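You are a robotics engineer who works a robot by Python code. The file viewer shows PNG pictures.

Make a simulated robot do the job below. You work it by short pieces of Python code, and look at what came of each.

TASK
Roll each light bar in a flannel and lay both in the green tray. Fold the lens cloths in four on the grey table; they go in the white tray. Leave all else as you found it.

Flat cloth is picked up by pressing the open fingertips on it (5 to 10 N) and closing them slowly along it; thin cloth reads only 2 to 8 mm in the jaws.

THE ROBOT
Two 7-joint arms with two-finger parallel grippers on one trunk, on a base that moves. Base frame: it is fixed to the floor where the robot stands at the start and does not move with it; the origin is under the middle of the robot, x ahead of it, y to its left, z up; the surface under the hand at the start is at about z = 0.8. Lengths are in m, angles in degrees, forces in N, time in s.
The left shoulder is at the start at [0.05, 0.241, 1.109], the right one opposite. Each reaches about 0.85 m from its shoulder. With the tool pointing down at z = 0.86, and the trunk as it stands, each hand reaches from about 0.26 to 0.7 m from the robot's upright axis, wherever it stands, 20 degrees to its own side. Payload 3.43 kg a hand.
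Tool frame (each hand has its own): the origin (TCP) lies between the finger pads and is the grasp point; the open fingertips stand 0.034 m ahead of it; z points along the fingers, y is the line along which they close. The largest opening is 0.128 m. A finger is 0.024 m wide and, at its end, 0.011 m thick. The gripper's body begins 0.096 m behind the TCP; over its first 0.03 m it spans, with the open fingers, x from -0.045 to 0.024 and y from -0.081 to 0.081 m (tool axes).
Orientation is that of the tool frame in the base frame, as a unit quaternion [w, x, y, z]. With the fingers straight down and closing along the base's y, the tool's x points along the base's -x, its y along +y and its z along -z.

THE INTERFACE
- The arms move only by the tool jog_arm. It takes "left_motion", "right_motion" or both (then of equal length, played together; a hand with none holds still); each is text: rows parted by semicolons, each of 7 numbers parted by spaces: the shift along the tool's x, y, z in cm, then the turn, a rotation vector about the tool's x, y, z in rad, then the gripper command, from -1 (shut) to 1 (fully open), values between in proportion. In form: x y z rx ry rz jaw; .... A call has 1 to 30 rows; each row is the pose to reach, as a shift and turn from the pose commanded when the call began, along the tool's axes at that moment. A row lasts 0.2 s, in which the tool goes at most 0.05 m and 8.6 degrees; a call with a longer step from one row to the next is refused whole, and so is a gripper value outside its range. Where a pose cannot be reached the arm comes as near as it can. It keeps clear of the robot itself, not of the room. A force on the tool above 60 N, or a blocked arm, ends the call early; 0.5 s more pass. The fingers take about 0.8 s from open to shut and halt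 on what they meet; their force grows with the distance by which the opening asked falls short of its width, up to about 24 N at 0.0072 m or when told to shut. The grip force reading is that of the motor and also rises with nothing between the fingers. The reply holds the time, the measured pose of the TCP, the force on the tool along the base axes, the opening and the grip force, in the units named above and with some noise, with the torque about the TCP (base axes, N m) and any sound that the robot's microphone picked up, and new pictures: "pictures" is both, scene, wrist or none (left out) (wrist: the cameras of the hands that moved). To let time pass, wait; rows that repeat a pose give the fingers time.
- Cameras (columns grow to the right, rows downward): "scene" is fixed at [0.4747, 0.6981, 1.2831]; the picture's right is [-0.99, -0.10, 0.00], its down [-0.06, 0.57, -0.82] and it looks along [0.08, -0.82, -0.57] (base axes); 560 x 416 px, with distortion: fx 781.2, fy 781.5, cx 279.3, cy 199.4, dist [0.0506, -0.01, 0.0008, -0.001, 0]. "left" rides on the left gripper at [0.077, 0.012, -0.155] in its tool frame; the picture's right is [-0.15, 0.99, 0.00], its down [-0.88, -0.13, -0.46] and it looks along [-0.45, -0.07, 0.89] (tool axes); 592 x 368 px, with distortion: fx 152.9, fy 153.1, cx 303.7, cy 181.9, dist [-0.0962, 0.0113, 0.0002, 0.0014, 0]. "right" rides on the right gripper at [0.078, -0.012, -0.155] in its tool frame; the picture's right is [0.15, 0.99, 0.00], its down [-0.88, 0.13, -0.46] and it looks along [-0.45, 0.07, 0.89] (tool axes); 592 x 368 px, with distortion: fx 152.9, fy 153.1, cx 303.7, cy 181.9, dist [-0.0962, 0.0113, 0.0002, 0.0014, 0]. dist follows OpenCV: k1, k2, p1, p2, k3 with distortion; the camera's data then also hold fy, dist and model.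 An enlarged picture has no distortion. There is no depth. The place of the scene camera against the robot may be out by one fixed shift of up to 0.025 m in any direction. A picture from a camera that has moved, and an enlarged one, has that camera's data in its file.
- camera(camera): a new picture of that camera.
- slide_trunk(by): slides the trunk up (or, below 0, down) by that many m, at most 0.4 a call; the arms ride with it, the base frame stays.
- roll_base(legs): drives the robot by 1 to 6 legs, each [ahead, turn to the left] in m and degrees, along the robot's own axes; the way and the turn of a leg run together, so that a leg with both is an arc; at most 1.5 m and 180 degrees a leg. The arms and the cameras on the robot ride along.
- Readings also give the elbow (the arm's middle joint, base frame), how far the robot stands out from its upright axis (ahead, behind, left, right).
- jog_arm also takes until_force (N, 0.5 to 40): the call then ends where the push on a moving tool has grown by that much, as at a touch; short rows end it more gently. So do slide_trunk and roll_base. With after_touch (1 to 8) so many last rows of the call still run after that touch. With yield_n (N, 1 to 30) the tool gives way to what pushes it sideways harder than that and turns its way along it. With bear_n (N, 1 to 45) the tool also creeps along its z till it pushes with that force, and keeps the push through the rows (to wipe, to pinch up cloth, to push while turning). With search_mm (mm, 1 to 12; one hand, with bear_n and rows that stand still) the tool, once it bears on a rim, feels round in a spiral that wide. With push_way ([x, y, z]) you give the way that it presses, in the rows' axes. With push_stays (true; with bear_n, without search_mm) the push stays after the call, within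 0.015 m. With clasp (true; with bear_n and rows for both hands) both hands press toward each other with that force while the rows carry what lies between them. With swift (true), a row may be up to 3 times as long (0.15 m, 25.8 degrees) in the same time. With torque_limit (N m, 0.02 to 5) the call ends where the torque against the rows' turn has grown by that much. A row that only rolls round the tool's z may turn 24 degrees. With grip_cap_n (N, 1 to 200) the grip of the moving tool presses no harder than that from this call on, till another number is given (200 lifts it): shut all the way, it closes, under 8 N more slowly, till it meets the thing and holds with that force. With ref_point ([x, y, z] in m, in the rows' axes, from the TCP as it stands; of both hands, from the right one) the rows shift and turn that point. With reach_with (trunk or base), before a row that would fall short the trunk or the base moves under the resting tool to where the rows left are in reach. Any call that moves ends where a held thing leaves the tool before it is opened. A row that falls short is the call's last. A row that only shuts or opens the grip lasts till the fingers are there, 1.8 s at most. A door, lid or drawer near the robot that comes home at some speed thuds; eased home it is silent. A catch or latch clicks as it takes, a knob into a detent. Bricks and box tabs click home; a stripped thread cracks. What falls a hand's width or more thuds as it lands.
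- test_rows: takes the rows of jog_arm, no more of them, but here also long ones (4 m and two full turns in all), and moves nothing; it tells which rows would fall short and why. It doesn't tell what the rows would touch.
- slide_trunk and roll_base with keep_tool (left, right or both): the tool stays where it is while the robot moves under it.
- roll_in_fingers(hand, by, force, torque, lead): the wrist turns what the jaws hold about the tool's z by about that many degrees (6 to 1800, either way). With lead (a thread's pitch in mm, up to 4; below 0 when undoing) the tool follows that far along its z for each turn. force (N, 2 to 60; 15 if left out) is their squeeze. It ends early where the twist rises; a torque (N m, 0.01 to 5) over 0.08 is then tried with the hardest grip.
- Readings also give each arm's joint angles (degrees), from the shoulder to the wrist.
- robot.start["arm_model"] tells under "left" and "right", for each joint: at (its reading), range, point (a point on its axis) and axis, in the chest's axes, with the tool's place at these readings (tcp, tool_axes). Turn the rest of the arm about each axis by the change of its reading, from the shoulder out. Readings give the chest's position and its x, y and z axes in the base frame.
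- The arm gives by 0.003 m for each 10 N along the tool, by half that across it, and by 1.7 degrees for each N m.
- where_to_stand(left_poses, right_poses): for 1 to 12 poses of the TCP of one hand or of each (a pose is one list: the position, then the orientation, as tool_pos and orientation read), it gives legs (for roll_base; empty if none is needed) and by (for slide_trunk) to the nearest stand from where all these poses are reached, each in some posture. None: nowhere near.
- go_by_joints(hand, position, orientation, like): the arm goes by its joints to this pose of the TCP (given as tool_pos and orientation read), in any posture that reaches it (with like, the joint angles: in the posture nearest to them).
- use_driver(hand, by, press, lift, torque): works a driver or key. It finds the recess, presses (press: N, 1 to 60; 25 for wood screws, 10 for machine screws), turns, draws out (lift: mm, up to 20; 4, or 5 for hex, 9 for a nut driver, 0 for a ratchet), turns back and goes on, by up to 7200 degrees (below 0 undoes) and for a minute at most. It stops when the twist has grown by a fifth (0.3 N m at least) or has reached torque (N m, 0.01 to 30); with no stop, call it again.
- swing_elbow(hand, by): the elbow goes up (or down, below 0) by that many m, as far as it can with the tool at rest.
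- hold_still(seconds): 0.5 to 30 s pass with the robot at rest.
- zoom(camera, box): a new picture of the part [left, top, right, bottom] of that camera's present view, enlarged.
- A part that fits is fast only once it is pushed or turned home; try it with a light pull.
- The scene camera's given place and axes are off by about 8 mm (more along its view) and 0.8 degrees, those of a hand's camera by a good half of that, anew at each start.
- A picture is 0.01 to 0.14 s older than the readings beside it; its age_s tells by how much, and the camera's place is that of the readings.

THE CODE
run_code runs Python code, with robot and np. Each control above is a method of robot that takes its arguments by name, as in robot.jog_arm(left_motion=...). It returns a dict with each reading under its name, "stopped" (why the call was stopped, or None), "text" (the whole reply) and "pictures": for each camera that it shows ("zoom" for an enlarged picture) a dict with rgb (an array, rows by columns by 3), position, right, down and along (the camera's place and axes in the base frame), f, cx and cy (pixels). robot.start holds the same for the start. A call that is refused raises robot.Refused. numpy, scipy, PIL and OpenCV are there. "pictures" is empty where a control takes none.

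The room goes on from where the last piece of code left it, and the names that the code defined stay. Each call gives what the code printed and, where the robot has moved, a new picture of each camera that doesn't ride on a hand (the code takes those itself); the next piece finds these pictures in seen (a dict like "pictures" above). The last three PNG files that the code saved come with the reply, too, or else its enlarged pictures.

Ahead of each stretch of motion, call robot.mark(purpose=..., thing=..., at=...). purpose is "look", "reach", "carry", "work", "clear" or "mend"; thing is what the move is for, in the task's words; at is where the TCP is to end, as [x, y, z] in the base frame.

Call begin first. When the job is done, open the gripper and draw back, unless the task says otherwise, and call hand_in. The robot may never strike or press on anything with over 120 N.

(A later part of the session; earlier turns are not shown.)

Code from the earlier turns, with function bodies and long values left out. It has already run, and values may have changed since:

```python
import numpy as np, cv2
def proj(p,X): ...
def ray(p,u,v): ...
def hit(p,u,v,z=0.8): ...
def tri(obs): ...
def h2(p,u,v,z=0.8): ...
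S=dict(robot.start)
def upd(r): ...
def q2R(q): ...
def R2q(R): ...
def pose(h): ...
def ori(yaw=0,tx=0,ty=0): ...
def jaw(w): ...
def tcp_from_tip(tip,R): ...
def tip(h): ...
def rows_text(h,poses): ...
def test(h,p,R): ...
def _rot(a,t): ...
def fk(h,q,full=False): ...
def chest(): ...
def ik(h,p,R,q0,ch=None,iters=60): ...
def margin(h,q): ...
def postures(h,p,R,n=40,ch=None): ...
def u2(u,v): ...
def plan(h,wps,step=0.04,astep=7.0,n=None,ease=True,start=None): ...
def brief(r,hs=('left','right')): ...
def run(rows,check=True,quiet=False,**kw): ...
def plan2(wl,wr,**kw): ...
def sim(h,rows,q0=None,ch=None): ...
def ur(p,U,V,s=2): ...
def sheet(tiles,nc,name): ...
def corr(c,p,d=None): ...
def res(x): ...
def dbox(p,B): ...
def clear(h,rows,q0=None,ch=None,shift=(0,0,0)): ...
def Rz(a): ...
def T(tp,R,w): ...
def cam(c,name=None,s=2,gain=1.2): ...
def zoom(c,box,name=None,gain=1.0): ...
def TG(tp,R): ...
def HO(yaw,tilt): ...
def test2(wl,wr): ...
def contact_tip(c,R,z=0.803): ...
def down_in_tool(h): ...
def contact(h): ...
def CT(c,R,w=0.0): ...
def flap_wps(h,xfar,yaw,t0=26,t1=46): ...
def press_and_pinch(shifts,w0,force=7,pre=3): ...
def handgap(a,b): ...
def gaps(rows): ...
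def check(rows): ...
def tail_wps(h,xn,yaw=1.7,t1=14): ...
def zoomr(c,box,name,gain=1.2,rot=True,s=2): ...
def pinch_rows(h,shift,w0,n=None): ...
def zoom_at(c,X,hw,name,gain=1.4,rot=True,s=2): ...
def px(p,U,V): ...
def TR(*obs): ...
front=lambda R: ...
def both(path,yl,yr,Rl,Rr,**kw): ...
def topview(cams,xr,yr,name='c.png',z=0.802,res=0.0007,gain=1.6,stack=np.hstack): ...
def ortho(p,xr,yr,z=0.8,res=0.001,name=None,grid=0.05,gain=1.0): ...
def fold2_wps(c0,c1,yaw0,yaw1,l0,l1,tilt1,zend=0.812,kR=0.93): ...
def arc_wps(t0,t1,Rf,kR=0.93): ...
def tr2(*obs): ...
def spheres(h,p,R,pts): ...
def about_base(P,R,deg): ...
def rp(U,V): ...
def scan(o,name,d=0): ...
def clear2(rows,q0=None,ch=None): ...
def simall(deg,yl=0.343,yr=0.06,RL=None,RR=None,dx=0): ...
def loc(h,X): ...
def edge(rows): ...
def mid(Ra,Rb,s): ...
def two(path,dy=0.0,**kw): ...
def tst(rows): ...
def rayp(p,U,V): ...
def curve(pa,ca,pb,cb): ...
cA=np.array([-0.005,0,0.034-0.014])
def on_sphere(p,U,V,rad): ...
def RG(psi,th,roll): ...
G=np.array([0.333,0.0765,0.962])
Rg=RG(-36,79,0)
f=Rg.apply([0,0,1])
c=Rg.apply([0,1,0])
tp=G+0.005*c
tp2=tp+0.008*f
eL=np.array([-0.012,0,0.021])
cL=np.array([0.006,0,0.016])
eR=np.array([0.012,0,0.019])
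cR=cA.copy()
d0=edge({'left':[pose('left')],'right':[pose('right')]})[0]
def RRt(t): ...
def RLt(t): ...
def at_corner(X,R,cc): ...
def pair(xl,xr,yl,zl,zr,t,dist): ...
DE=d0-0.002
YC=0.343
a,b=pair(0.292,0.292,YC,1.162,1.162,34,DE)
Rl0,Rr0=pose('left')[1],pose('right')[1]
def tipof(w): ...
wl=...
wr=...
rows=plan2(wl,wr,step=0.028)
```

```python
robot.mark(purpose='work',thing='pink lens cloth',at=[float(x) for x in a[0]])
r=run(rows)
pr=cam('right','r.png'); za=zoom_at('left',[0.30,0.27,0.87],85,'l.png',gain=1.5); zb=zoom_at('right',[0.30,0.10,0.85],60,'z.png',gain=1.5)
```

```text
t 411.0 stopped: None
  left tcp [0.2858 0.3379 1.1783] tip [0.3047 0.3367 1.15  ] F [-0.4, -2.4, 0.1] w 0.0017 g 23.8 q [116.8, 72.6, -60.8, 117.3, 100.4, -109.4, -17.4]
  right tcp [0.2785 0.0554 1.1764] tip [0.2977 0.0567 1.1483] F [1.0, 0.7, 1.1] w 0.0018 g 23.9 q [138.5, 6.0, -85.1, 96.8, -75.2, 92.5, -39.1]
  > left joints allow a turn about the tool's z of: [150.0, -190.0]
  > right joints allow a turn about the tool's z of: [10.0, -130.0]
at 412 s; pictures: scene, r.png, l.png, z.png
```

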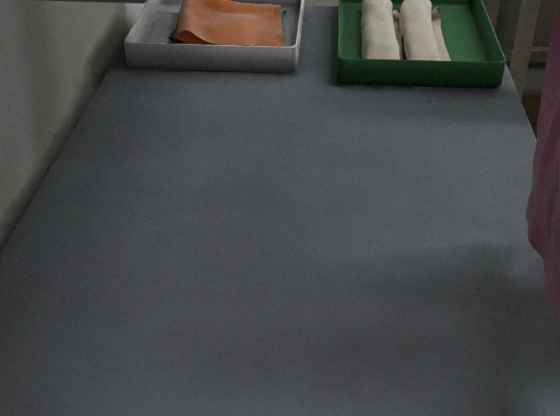

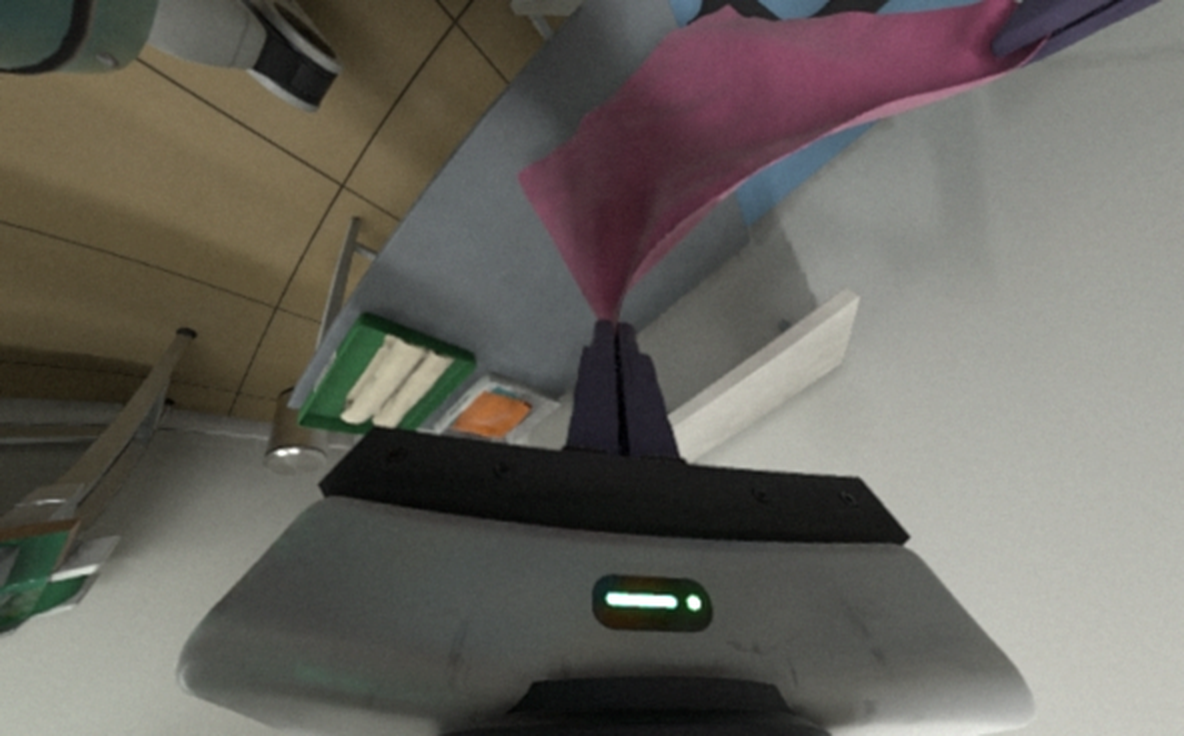

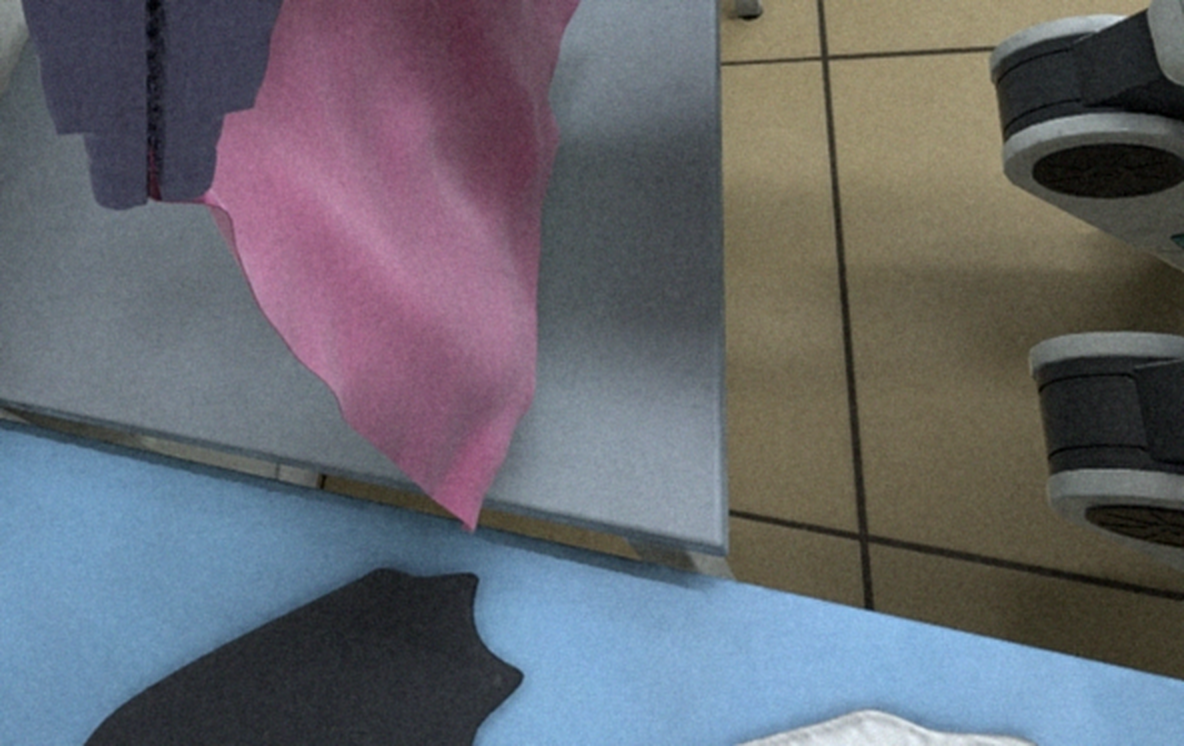

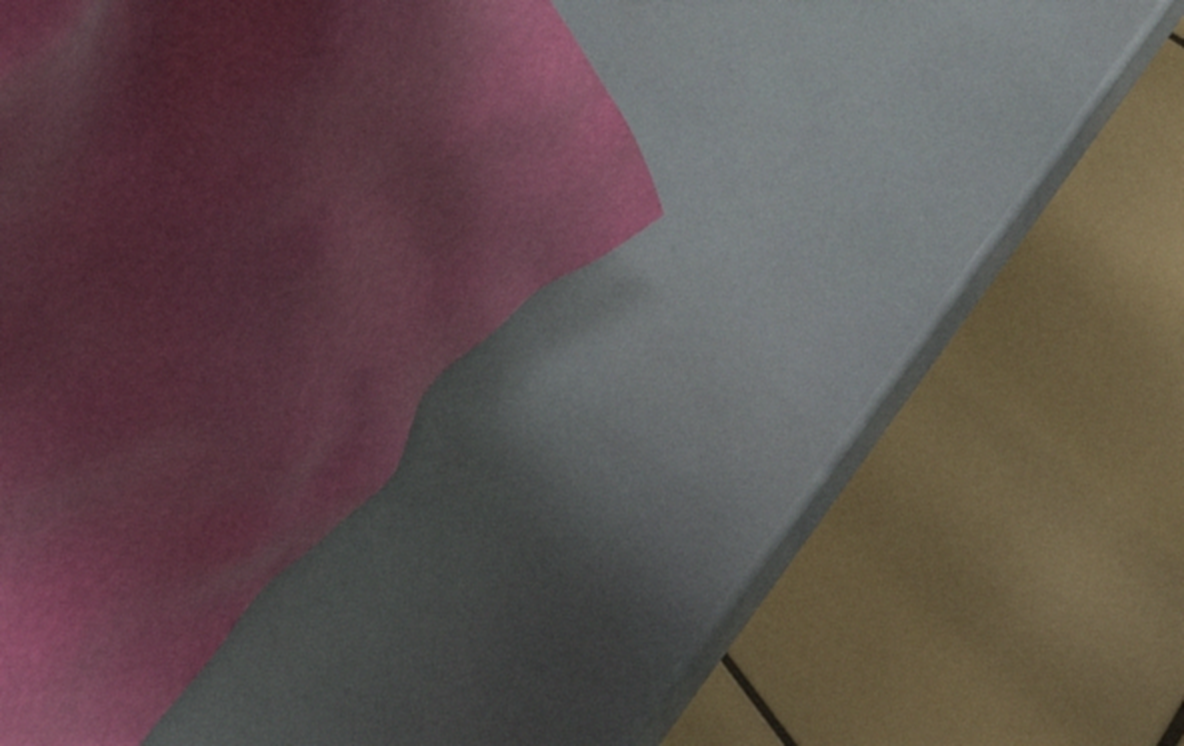

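```python
print(hit(za,*px(za,473,530),0.84),hit(zb,*px(zb,662,213),0.84))
zc=zoom_at('right',[0.31,0.33,0.85],25,'r.png',gain=1.5); zd=zoom_at('left',[0.30,0.07,0.85],35,'l.png',gain=1.5)
```

```text
[0.3212 0.3525 0.84  ] [0.3026 0.056  0.84  ]
at 412 s; pictures: r.png, l.png
```

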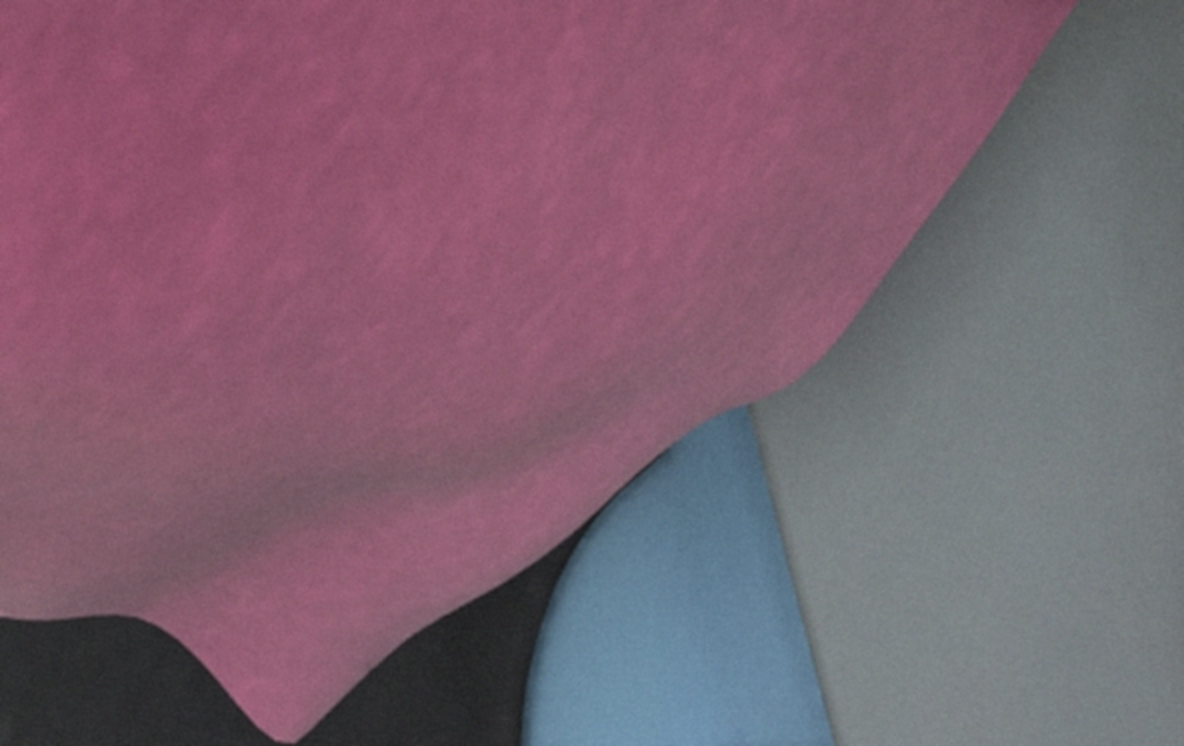

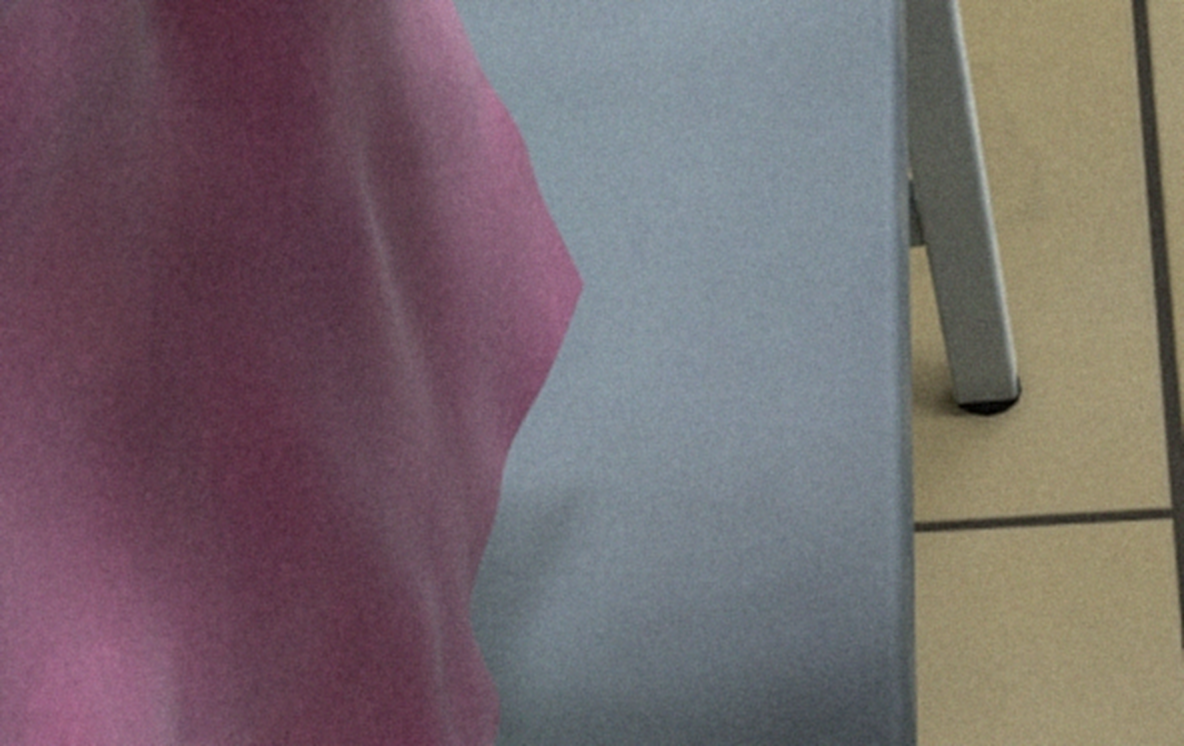

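```python
bl=TR((za,473,530),(zc,290,745)); br=TR((zb,662,213),(zd,583,287)); print(bl,br)
zb0=min(bl[0][2],br[0][2]); zt=1.162-(zb0-0.80); print('first touch at corner height',zt)
def twoc(path,yl=YC,**kw):
    W=[pair(x,x,yl,z,z,t,DE) for x,z,t in path]
    return plan2([w[0] for w in W],[w[1] for w in W],**kw)
rows=twoc([(0.312,zt+0.006,35),(0.392,zt-0.036,41),(0.46,zt-0.085,46),(0.52,zt-0.143,48),(0.562,zt-0.195,47)],yl=0.341,step=0.028)
print(edge(rows).round(3)); check(rows); clear2(rows['left'])
robot.mark(purpose='work',thing='pink lens cloth',at=[float(x) for x in rows['left'][-1][0]])
ok=tst(rows)
```

```text
(array([0.3082, 0.3575, 0.8737]), np.float64(14.8)) (array([0.2938, 0.0582, 0.8617]), np.float64(1.6))
first touch at corner height 1.1002999999999998
[0.262 0.262 0.263 0.263 0.263 0.263 0.263 0.263 0.263 0.263 0.263 0.263 0.263 0.263 0.263 0.263 0.263]
left rows 17 ik True shelf clearance 0.070 at row 13 min margin 7 q end [ 81.  60. -83.  94.  57. -50. -19.] elbow [0.12  0.5   1.084]
right rows 17 ik True shelf clearance 0.062 at row 13 min margin 22 q end [ 105.   -1. -117.   75. -119.   57.  -38.] elbow [ 0.253 -0.215  1.181]
hand gap 0.150 at row 0
left shelf-2 clearance 0.091 at row 4
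every row is in reach
at 412 s; pictures: scene
```

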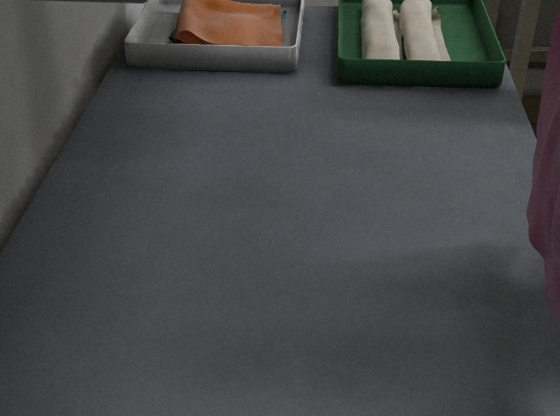

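```python
zt=1.113
rows=twoc([(0.31,zt+0.006,35),(0.39,zt-0.036,41),(0.458,zt-0.085,46),(0.518,zt-0.14,48),(0.562,zt-0.187,47)],yl=0.341,step=0.028)
check(rows)
r=run(rows)
topview(['left','right'],(0.28,0.60),(0.0,0.40),'c.png',res=0.0007)
za=zoom_at('left',[0.40,0.30,0.805],80,'l.png',gain=1.3); ps=cam('scene','s.png',gain=1.5)
```

```text
left rows 17 ik True shelf clearance 0.062 at row 14 min margin 7 q end [ 83.  60. -82.  94.  59. -53. -21.] elbow [0.12 0.5  1.09]
right rows 17 ik True shelf clearance 0.051 at row 14 min margin 22 q end [ 107.   -1. -116.   76. -117.   58.  -40.] elbow [ 0.25  -0.218  1.191]
hand gap 0.150 at row 0
t 416.4 stopped: None
  left tcp [0.5527 0.3357 0.938 ] tip [0.5777 0.3338 0.915 ] F [-1.3, -1.9, 1.2] w 0.0017 g 23.8 q [81.4, 59.8, -80.2, 94.5, 58.6, -52.5, -21.2]
  right tcp [0.5443 0.0517 0.9368] tip [0.5691 0.0535 0.9137] F [-2.3, 1.3, 1.3] w 0.0018 g 24.1 q [106.7, -0.4, -115.4, 75.8, -117.1, 58.6, -40.5]
  > left joints allow a turn about the tool's z of: [160.0, -270.0]
  > right joints allow a turn about the tool's z of: [240.0, -140.0]
at 416 s; pictures: scene, c.png, l.png, s.png
```

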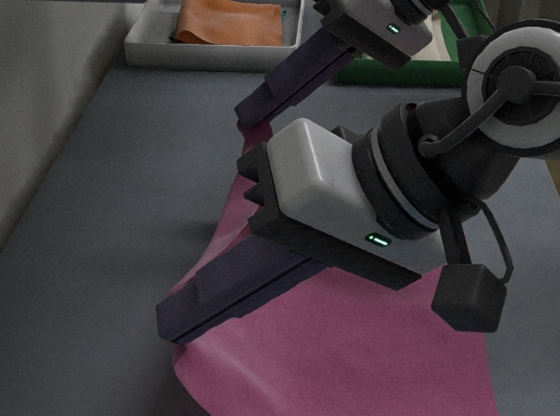

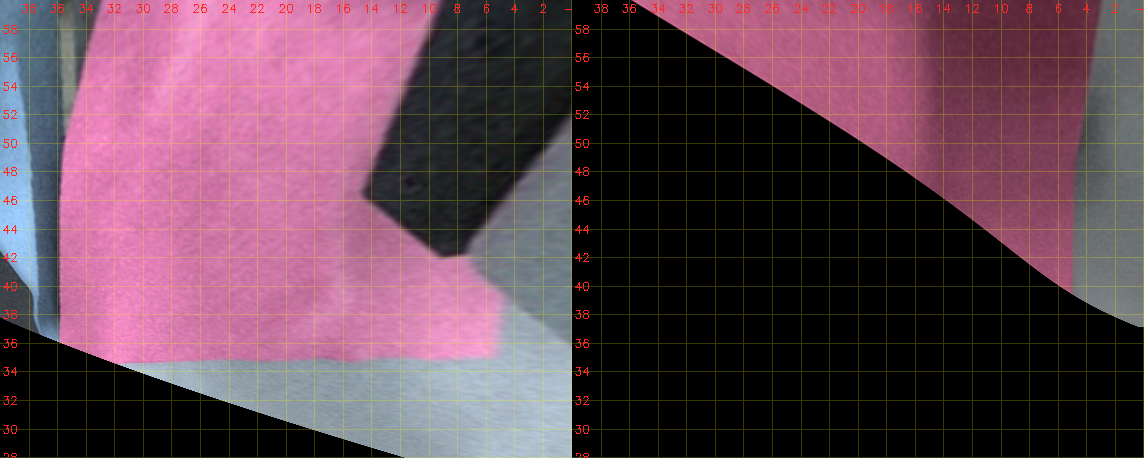

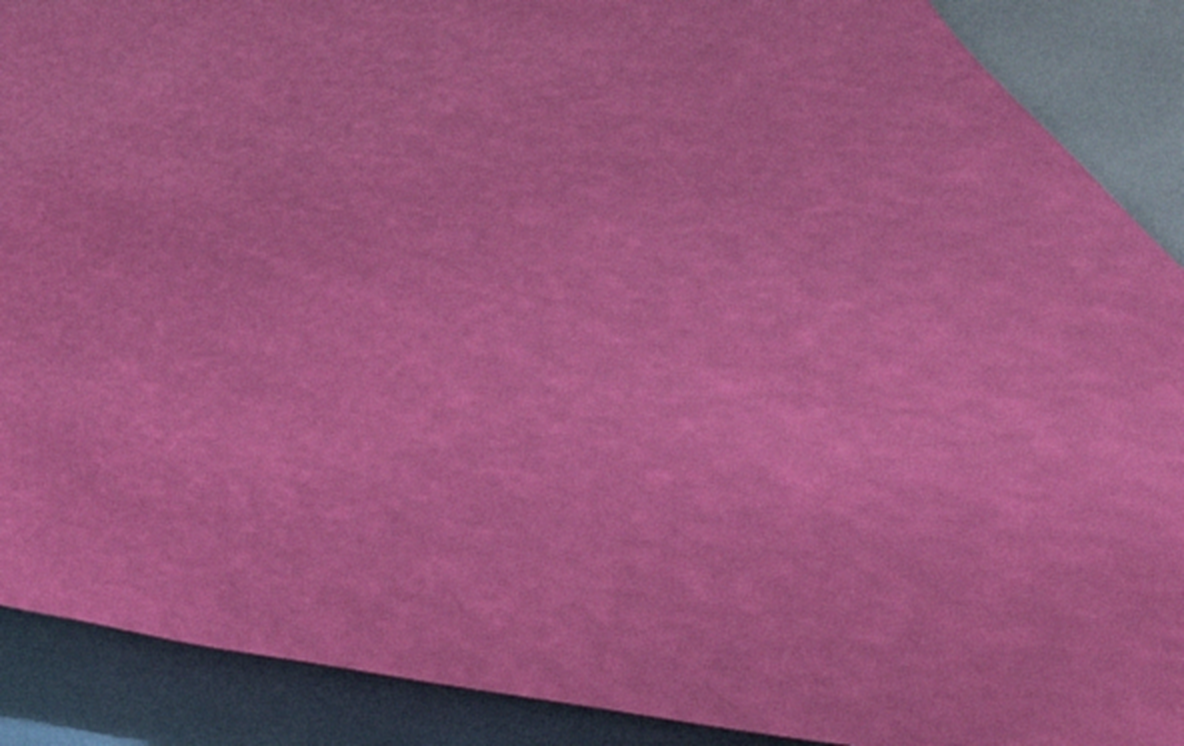

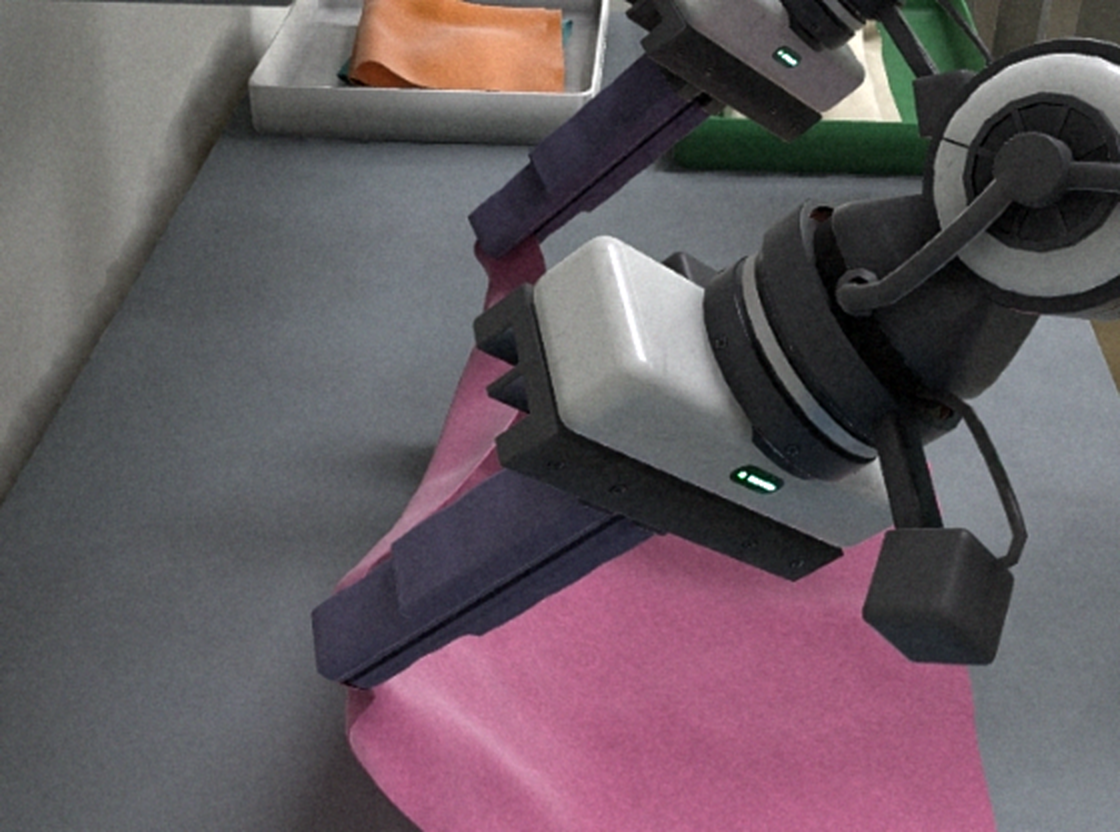

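```python
DE=0.268
W=[pair(x,x+dxr,yl,z,z,t,DE) for x,dxr,yl,z,t in [(0.495,0,0.344,0.946,46),(0.428,0.001,0.348,0.922,44),(0.379,0.002,0.351,0.876,42),(0.355,0.003,0.352,0.836,42)]]
rows=plan2([w[0] for w in W],[w[1] for w in W],step=0.026)
print(edge(rows).round(3)); check(rows); clear2(rows['left'])
b=W[-1][1]; print('right corner',b[0]+b[1].apply(cR),'tips',tipof(W[-1][0]),tipof(b))
robot.mark(purpose='work',thing='pink lens cloth',at=[float(x) for x in rows['left'][-1][0]])
r=run(rows)
za=zoom_at('left',[0.38,0.33,0.805],60,'l.png',gain=1.3); zb=zoom_at('right',[0.37,0.075,0.805],60,'r.png',gain=1.3); ps=zoom_at('scene',[0.41,0.14,0.81],130,'s.png',gain=1.5)
```

```text
[0.264 0.265 0.267 0.268 0.269 0.268 0.268 0.268 0.268 0.268 0.268 0.268 0.268]
left rows 13 ik True shelf clearance 0.066 at row 0 min margin 11 q end [ 70.  89. -89. 133.  40. -48.  -1.] elbow [-0.03   0.551  1.1  ]
right rows 13 ik True shelf clearance 0.055 at row 0 min margin 19 q end [ 106.   -4. -118.  111. -126.   75.   -5.] elbow [ 0.25  -0.199  1.184]
hand gap 0.155 at row 0
left shelf-2 clearance 0.079 at row 12
right corner [0.358  0.0555 0.836 ] tips [0.3689 0.3458 0.8246] [0.3648 0.06   0.8235]
t 420.2 stopped: None
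  left tcp [0.3454 0.3474 0.8517] tip [0.368  0.3459 0.8263] F [0.6, -1.2, 2.4] w 0.0017 g 23.7 q [69.5, 89.5, -87.9, 133.4, 41.4, -49.0, -1.5]
  right tcp [0.3427 0.0598 0.8501] tip [0.3653 0.0612 0.8247] F [-1.8, 1.0, 0.3] w 0.0018 g 23.7 q [106.0, -4.4, -117.6, 110.1, -124.9, 75.6, -5.6]
  > left joints allow a turn about the tool's z of: [170.0, -170.0]
  > right joints allow a turn about the tool's z of: [220.0, -90.0]
at 420 s; pictures: scene, l.png, r.png, s.png
```

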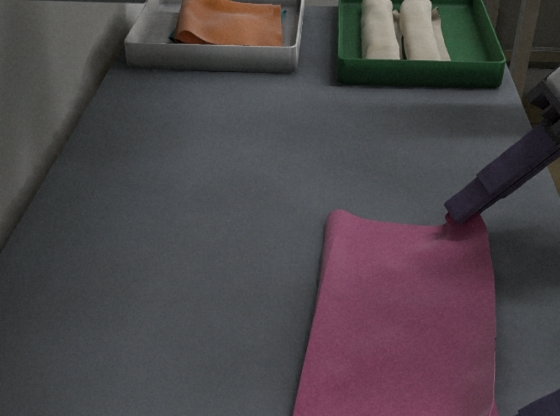

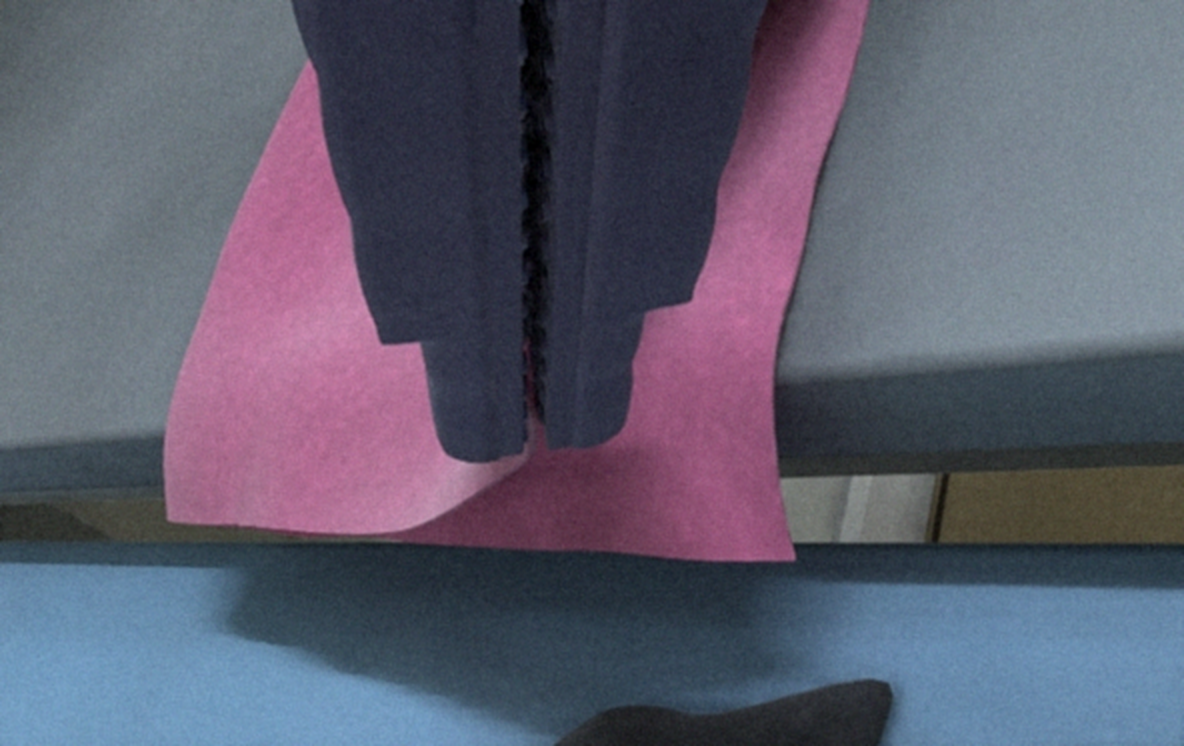

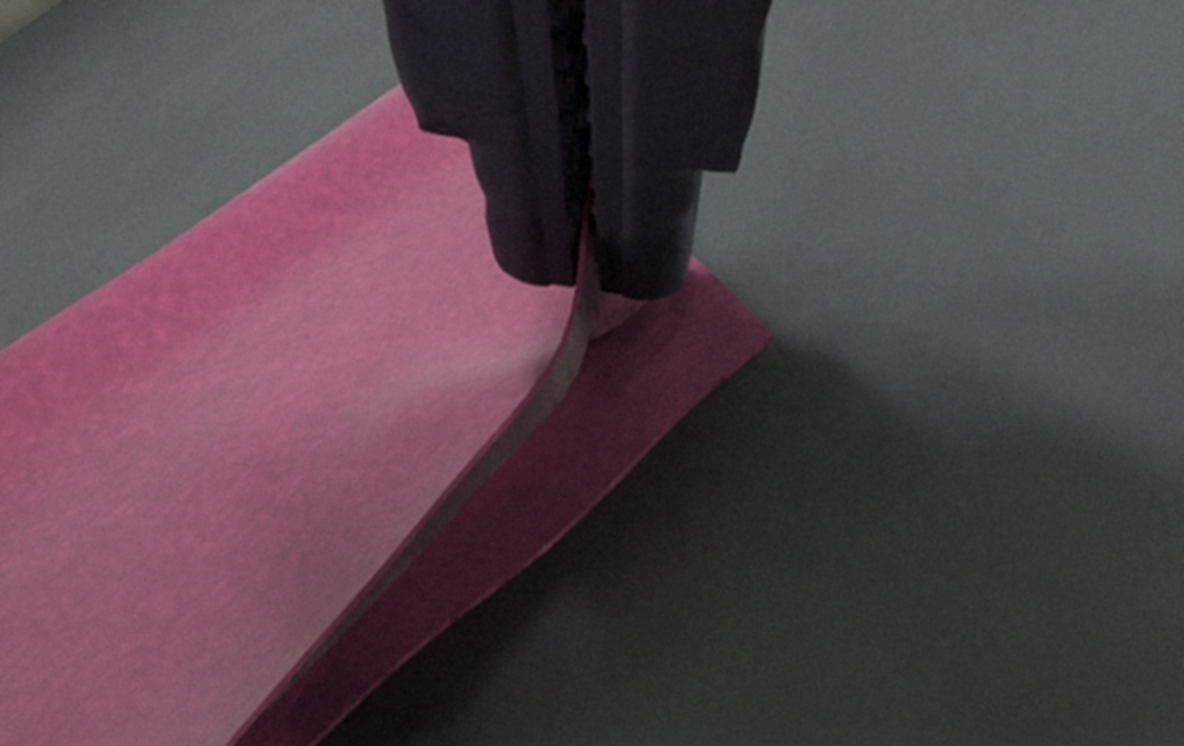

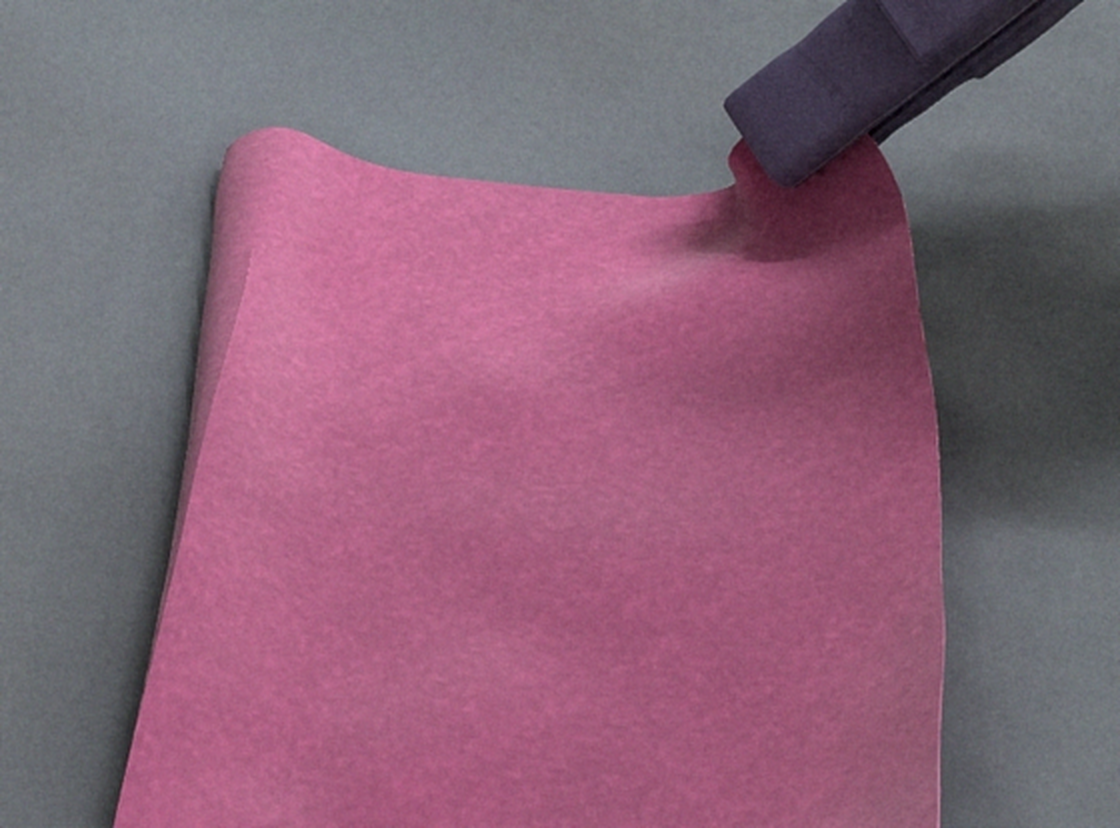

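```python
print(hit(za,*px(za,795,560),0.80),hit(zb,*px(zb,772,338),0.802))
RF=Rz(0)*ori(0,0,-61)
Rl,Rr=pose('left')[1],pose('right')[1]
tl,tr=tip('left'),tip('right')
tl1=tl+np.array([-0.001,0.002,-0.003]); tr1=tr+np.array([0.0,-0.001,-0.002])
L=[T(tl1,Rl,0.018)]*3; Rw=[T(tr1,Rr,0.018)]*3
wl=[T(tl1+np.array([-0.022,0.012,0.02]),Rl,0.02),T((0.345,0.39,0.85),mid(Rl,RF,0.45),0.03),T((0.35,0.392,0.82),RF,0.04)]
wr=[T(tr1+np.array([-0.022,-0.012,0.022]),Rr,0.02),T((0.35,-0.06,0.915),mid(Rr,HO(10,45),0.5),0.03),T((0.385,-0.28,1.0),HO(10,45),0.04)]
a=plan('left',wl,start=L[-1],step=0.035,astep=7.5); b=plan('right',wr,start=Rw[-1],step=0.035,n=len(a))
rows={'left':L+a,'right':Rw+b}
check(rows); clear2(rows['left']); ok=tst(rows)
robot.mark(purpose='clear',thing='pink lens cloth',at=[float(x) for x in rows['left'][-1][0]])
if ok: r=run(rows)
za=zoom_at('left',[0.42,0.35,0.805],70,'l.png',gain=1.3); zb=zoom_at('right',[0.41,0.09,0.805],42,'r.png',gain=1.3)
topview(['scene','right'],(0.28,0.56),(0.0,0.40),'c.png',res=0.0007)
```

```text
[0.3351 0.3601 0.8   ] [0.3498 0.056  0.802 ]
left rows 22 ik True shelf clearance 0.257 at row 0 min margin 7 q end [ 65.  64. -83.  45. 149. -98. -26.] elbow [0.089 0.511 1.045]
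right rows 22 ik True shelf clearance 0.210 at row 21 min margin 0 q end [ 161.   75. -147.  135. -104.   58. -128.] elbow [-0.003 -0.538  1.187]
hand gap 0.157 at row 0
left shelf-2 clearance 0.047 at row 18
every row is in reach
t 425.1 stopped: None
  left tcp [0.3501 0.4213 0.8372] tip [0.3501 0.3915 0.8208] F [2.1, -1.1, 1.1] w 0.0407 g 0.1 q [65.0, 63.6, -82.9, 44.8, 149.3, -97.9, -26.5]
  right tcp [ 0.3619 -0.2854  1.0238] tip [ 0.3855 -0.281   0.9997] F [-0.6, 1.0, 0.1] w 0.0408 g 0.0 q [138.2, 80.5, -121.5, 135.0, -105.8, 64.2, -130.7]
  > left joints allow a turn about the tool's z of: [150.0, -200.0]
  > right joints allow a turn about the tool's z of: [300.0, -40.0]
at 425 s; pictures: scene, l.png, r.png, c.png
```

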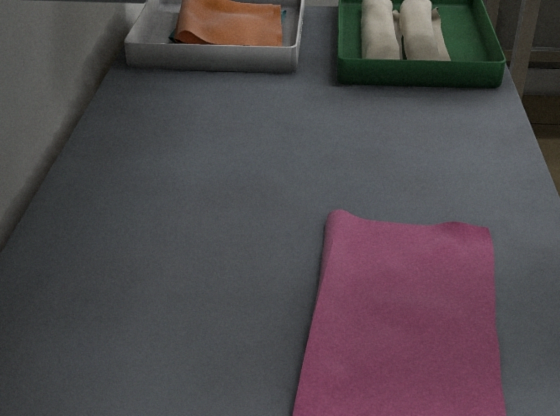

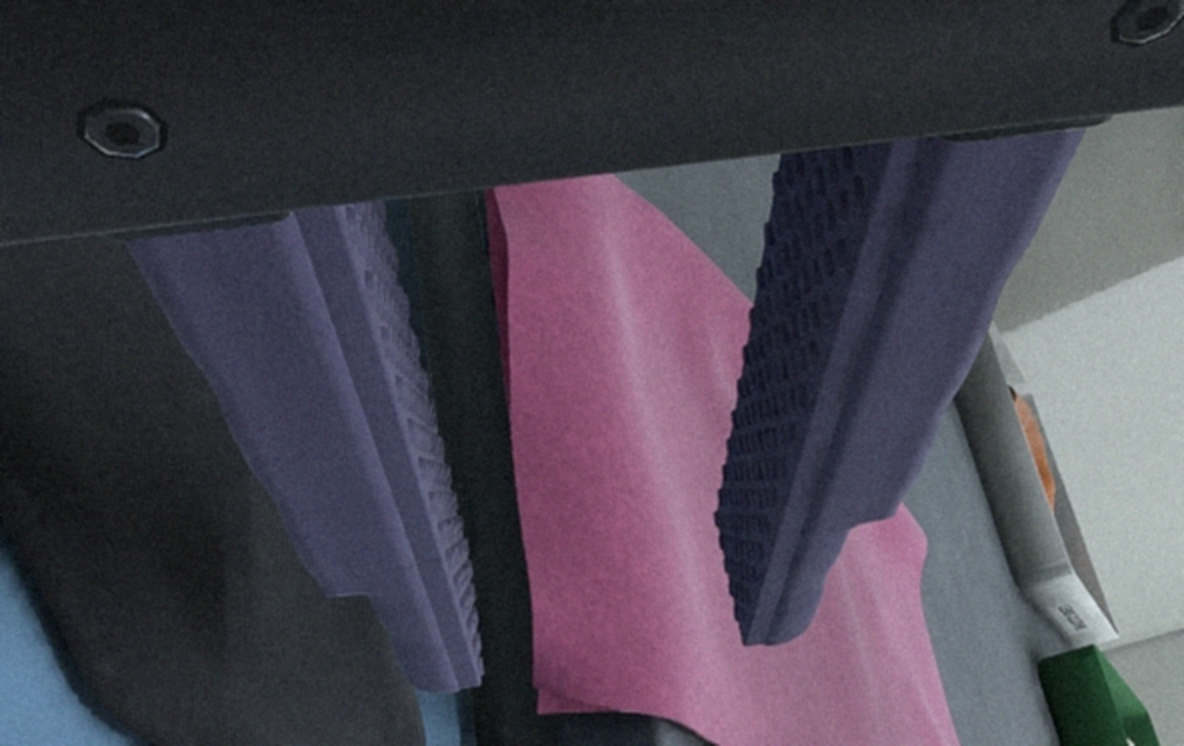

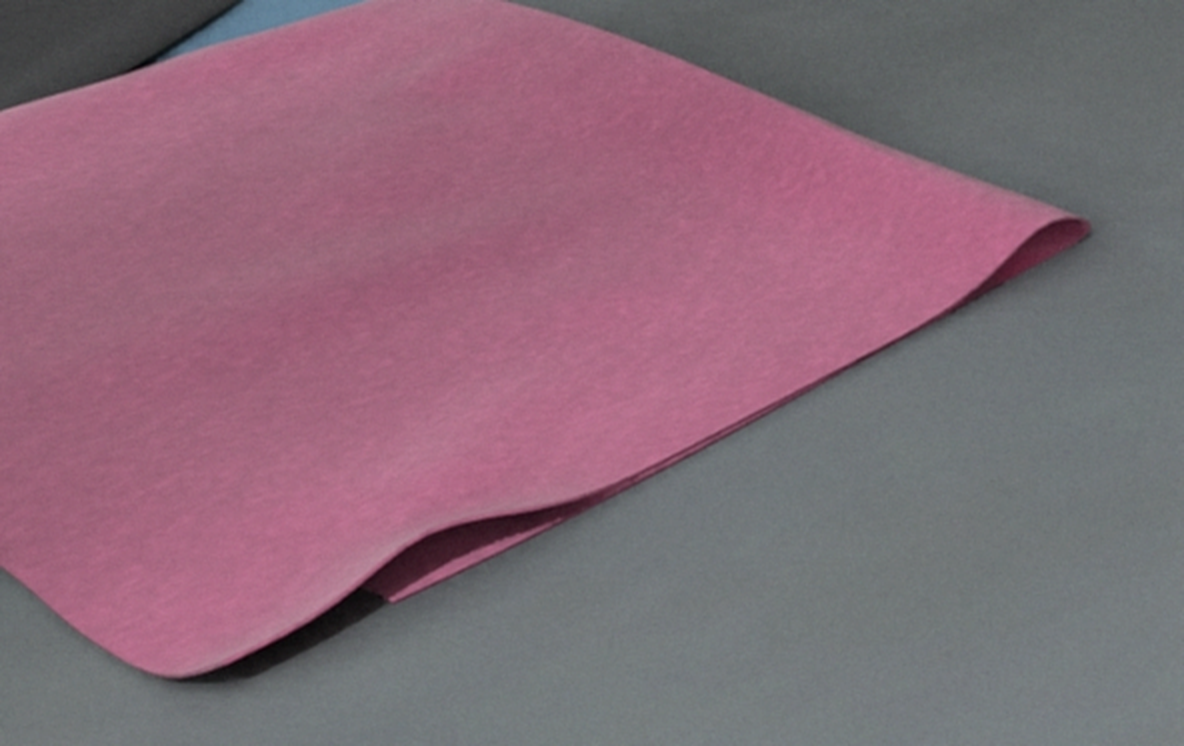

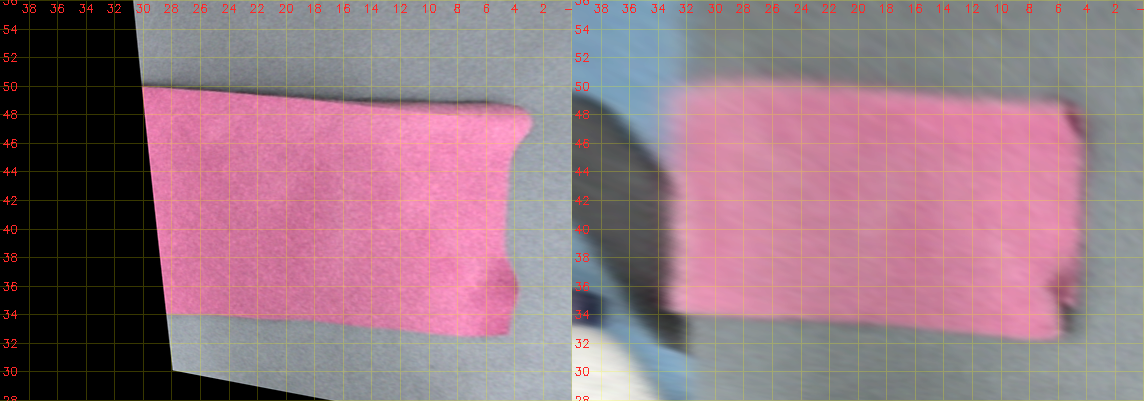

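```python
robot.mark(purpose='reach',thing='left end of the pink lens cloth',at=[float(x) for x in pose('left')[0]+np.array([0.071,0,0])])
r=upd(robot.roll_base(legs=[[0.071,0]])); brief(r); print(S['chest position'])
za2=zoom_at('left',[0.41,0.355,0.80],70,'l.png',gain=1.3)
```

```text
t 426.4 stopped: None
  left tcp [0.4224 0.4217 0.8371] tip [0.4224 0.3919 0.8207] F [2.1, -0.8, 1.7] w 0.0407 g 0.1 q [65.1, 63.6, -82.9, 44.8, 149.3, -97.8, -26.5]
  right tcp [ 0.4344 -0.2846  1.023 ] tip [ 0.4581 -0.2803  0.999 ] F [0.0, 1.3, -0.7] w 0.0408 g 0.2 q [138.0, 80.4, -121.6, 135.2, -106.3, 64.1, -130.4]
[-0.0272, 0.0, 1.1086]
at 426 s; pictures: scene, l.png
```

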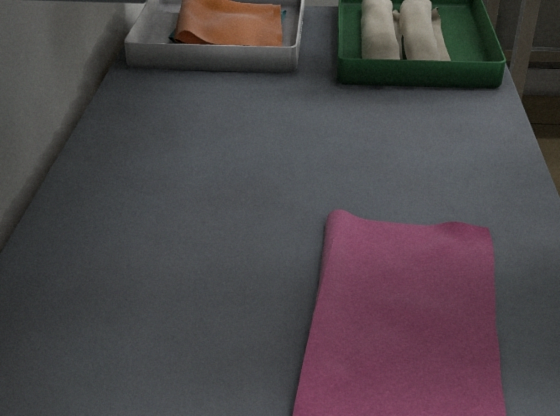

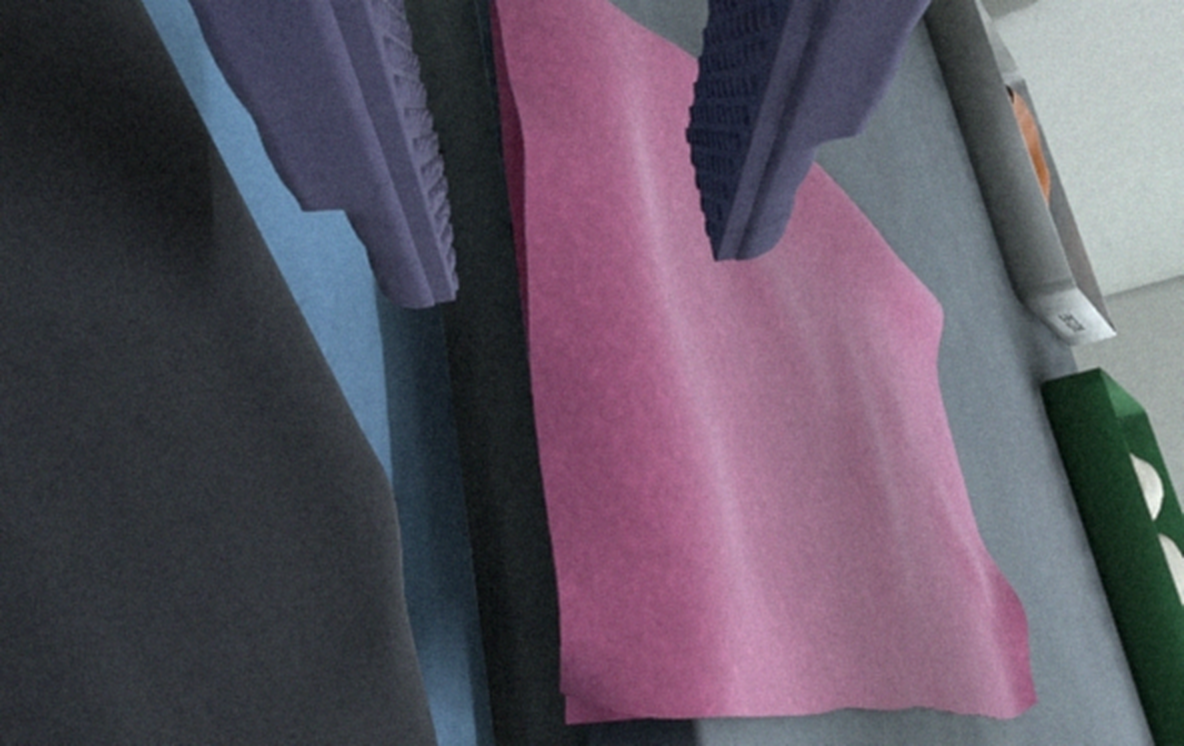

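```python
print(TR((za,538,713),(za2,566,724)),TR((za,535,685),(za2,561,692)),TR((za,508,245),(za2,524,140)))
for nm,U,V in [('mid',527,320),('low',515,230),('top',525,230),('n',540,470)]:
    o,d=rayp(za2,U,V)
    print(nm,[ (o+d*(y-o[1])/d[1]).round(4).tolist() for y in (0.36,0.356,0.352)])
```

```text
(array([0.3479, 0.3535, 0.7839]), np.float64(0.1)) (array([0.353 , 0.3555, 0.785 ]), np.float64(0.3)) (array([0.4571, 0.3576, 0.7942]), np.float64(0.2))
mid [[0.4185, 0.36, 0.7906], [0.4198, 0.356, 0.7884], [0.4212, 0.352, 0.7862]]
low [[0.4373, 0.36, 0.7906], [0.439, 0.356, 0.7884], [0.4408, 0.352, 0.7862]]
top [[0.4366, 0.36, 0.7929], [0.4383, 0.356, 0.7907], [0.44, 0.352, 0.7886]]
n [[0.3901, 0.36, 0.7891], [0.3909, 0.356, 0.7868], [0.3917, 0.352, 0.7846]]
at 426 s; pictures: none, as the robot has not moved
```

```python
XG=0.4215
rows={'left':plan('left',[T((XG,0.375,0.802),RF,0.044),T((XG,0.352,0.7925),RF,0.044),T((XG,0.3305,0.7945),RF,0.044)],step=0.014)}
check(rows)
robot.mark(purpose='reach',thing='left end of the pink lens cloth',at=[float(x) for x in tcp_from_tip((XG,0.344,0.807),RF)])
r=run(rows)
za=zoom_at('left',[0.42,0.35,0.795],50,'z.png',gain=1.5)
if r and not r['stopped']:
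    rows=[T((XG,0.333,0.8005),RF,0.034),T((XG,0.3362,0.805),RF,0.024),T((XG,0.3395,0.808),RF,0.015)]+[TG((XG,0.3435,0.8085),RF)]*4
    r=run({'left':rows})
    za=zoom_at('left',[0.42,0.35,0.805],50,'l.png',gain=1.5)
```

```text
left rows 7 ik True shelf clearance 0.245 at row 6 min margin 13 q end [ 61.  66. -83.  61. 150. -84. -23.] elbow [0.149 0.517 1.041]
hand gap 0.585 at row 6
t 428.7 stopped: None
  left tcp [0.4201 0.36   0.8111] tip [0.4201 0.3302 0.7947] F [3.0, -1.4, 1.6] w 0.0437 g 0.0 q [60.0, 66.0, -81.3, 60.8, 149.7, -84.6, -22.7]
  > left joints allow a turn about the tool's z of: [160.0, -200.0]
t 430.2 stopped: None
  left tcp [0.4217 0.3726 0.8249] tip [0.4217 0.343  0.8082] F [2.0, -2.0, 0.5] w 0.0023 g 23.9 q [61.5, 66.8, -80.6, 59.7, 148.8, -86.8, -21.0]
  > left joints allow a turn about the tool's z of: [160.0, -200.0]
at 430 s; pictures: scene, z.png, l.png
```

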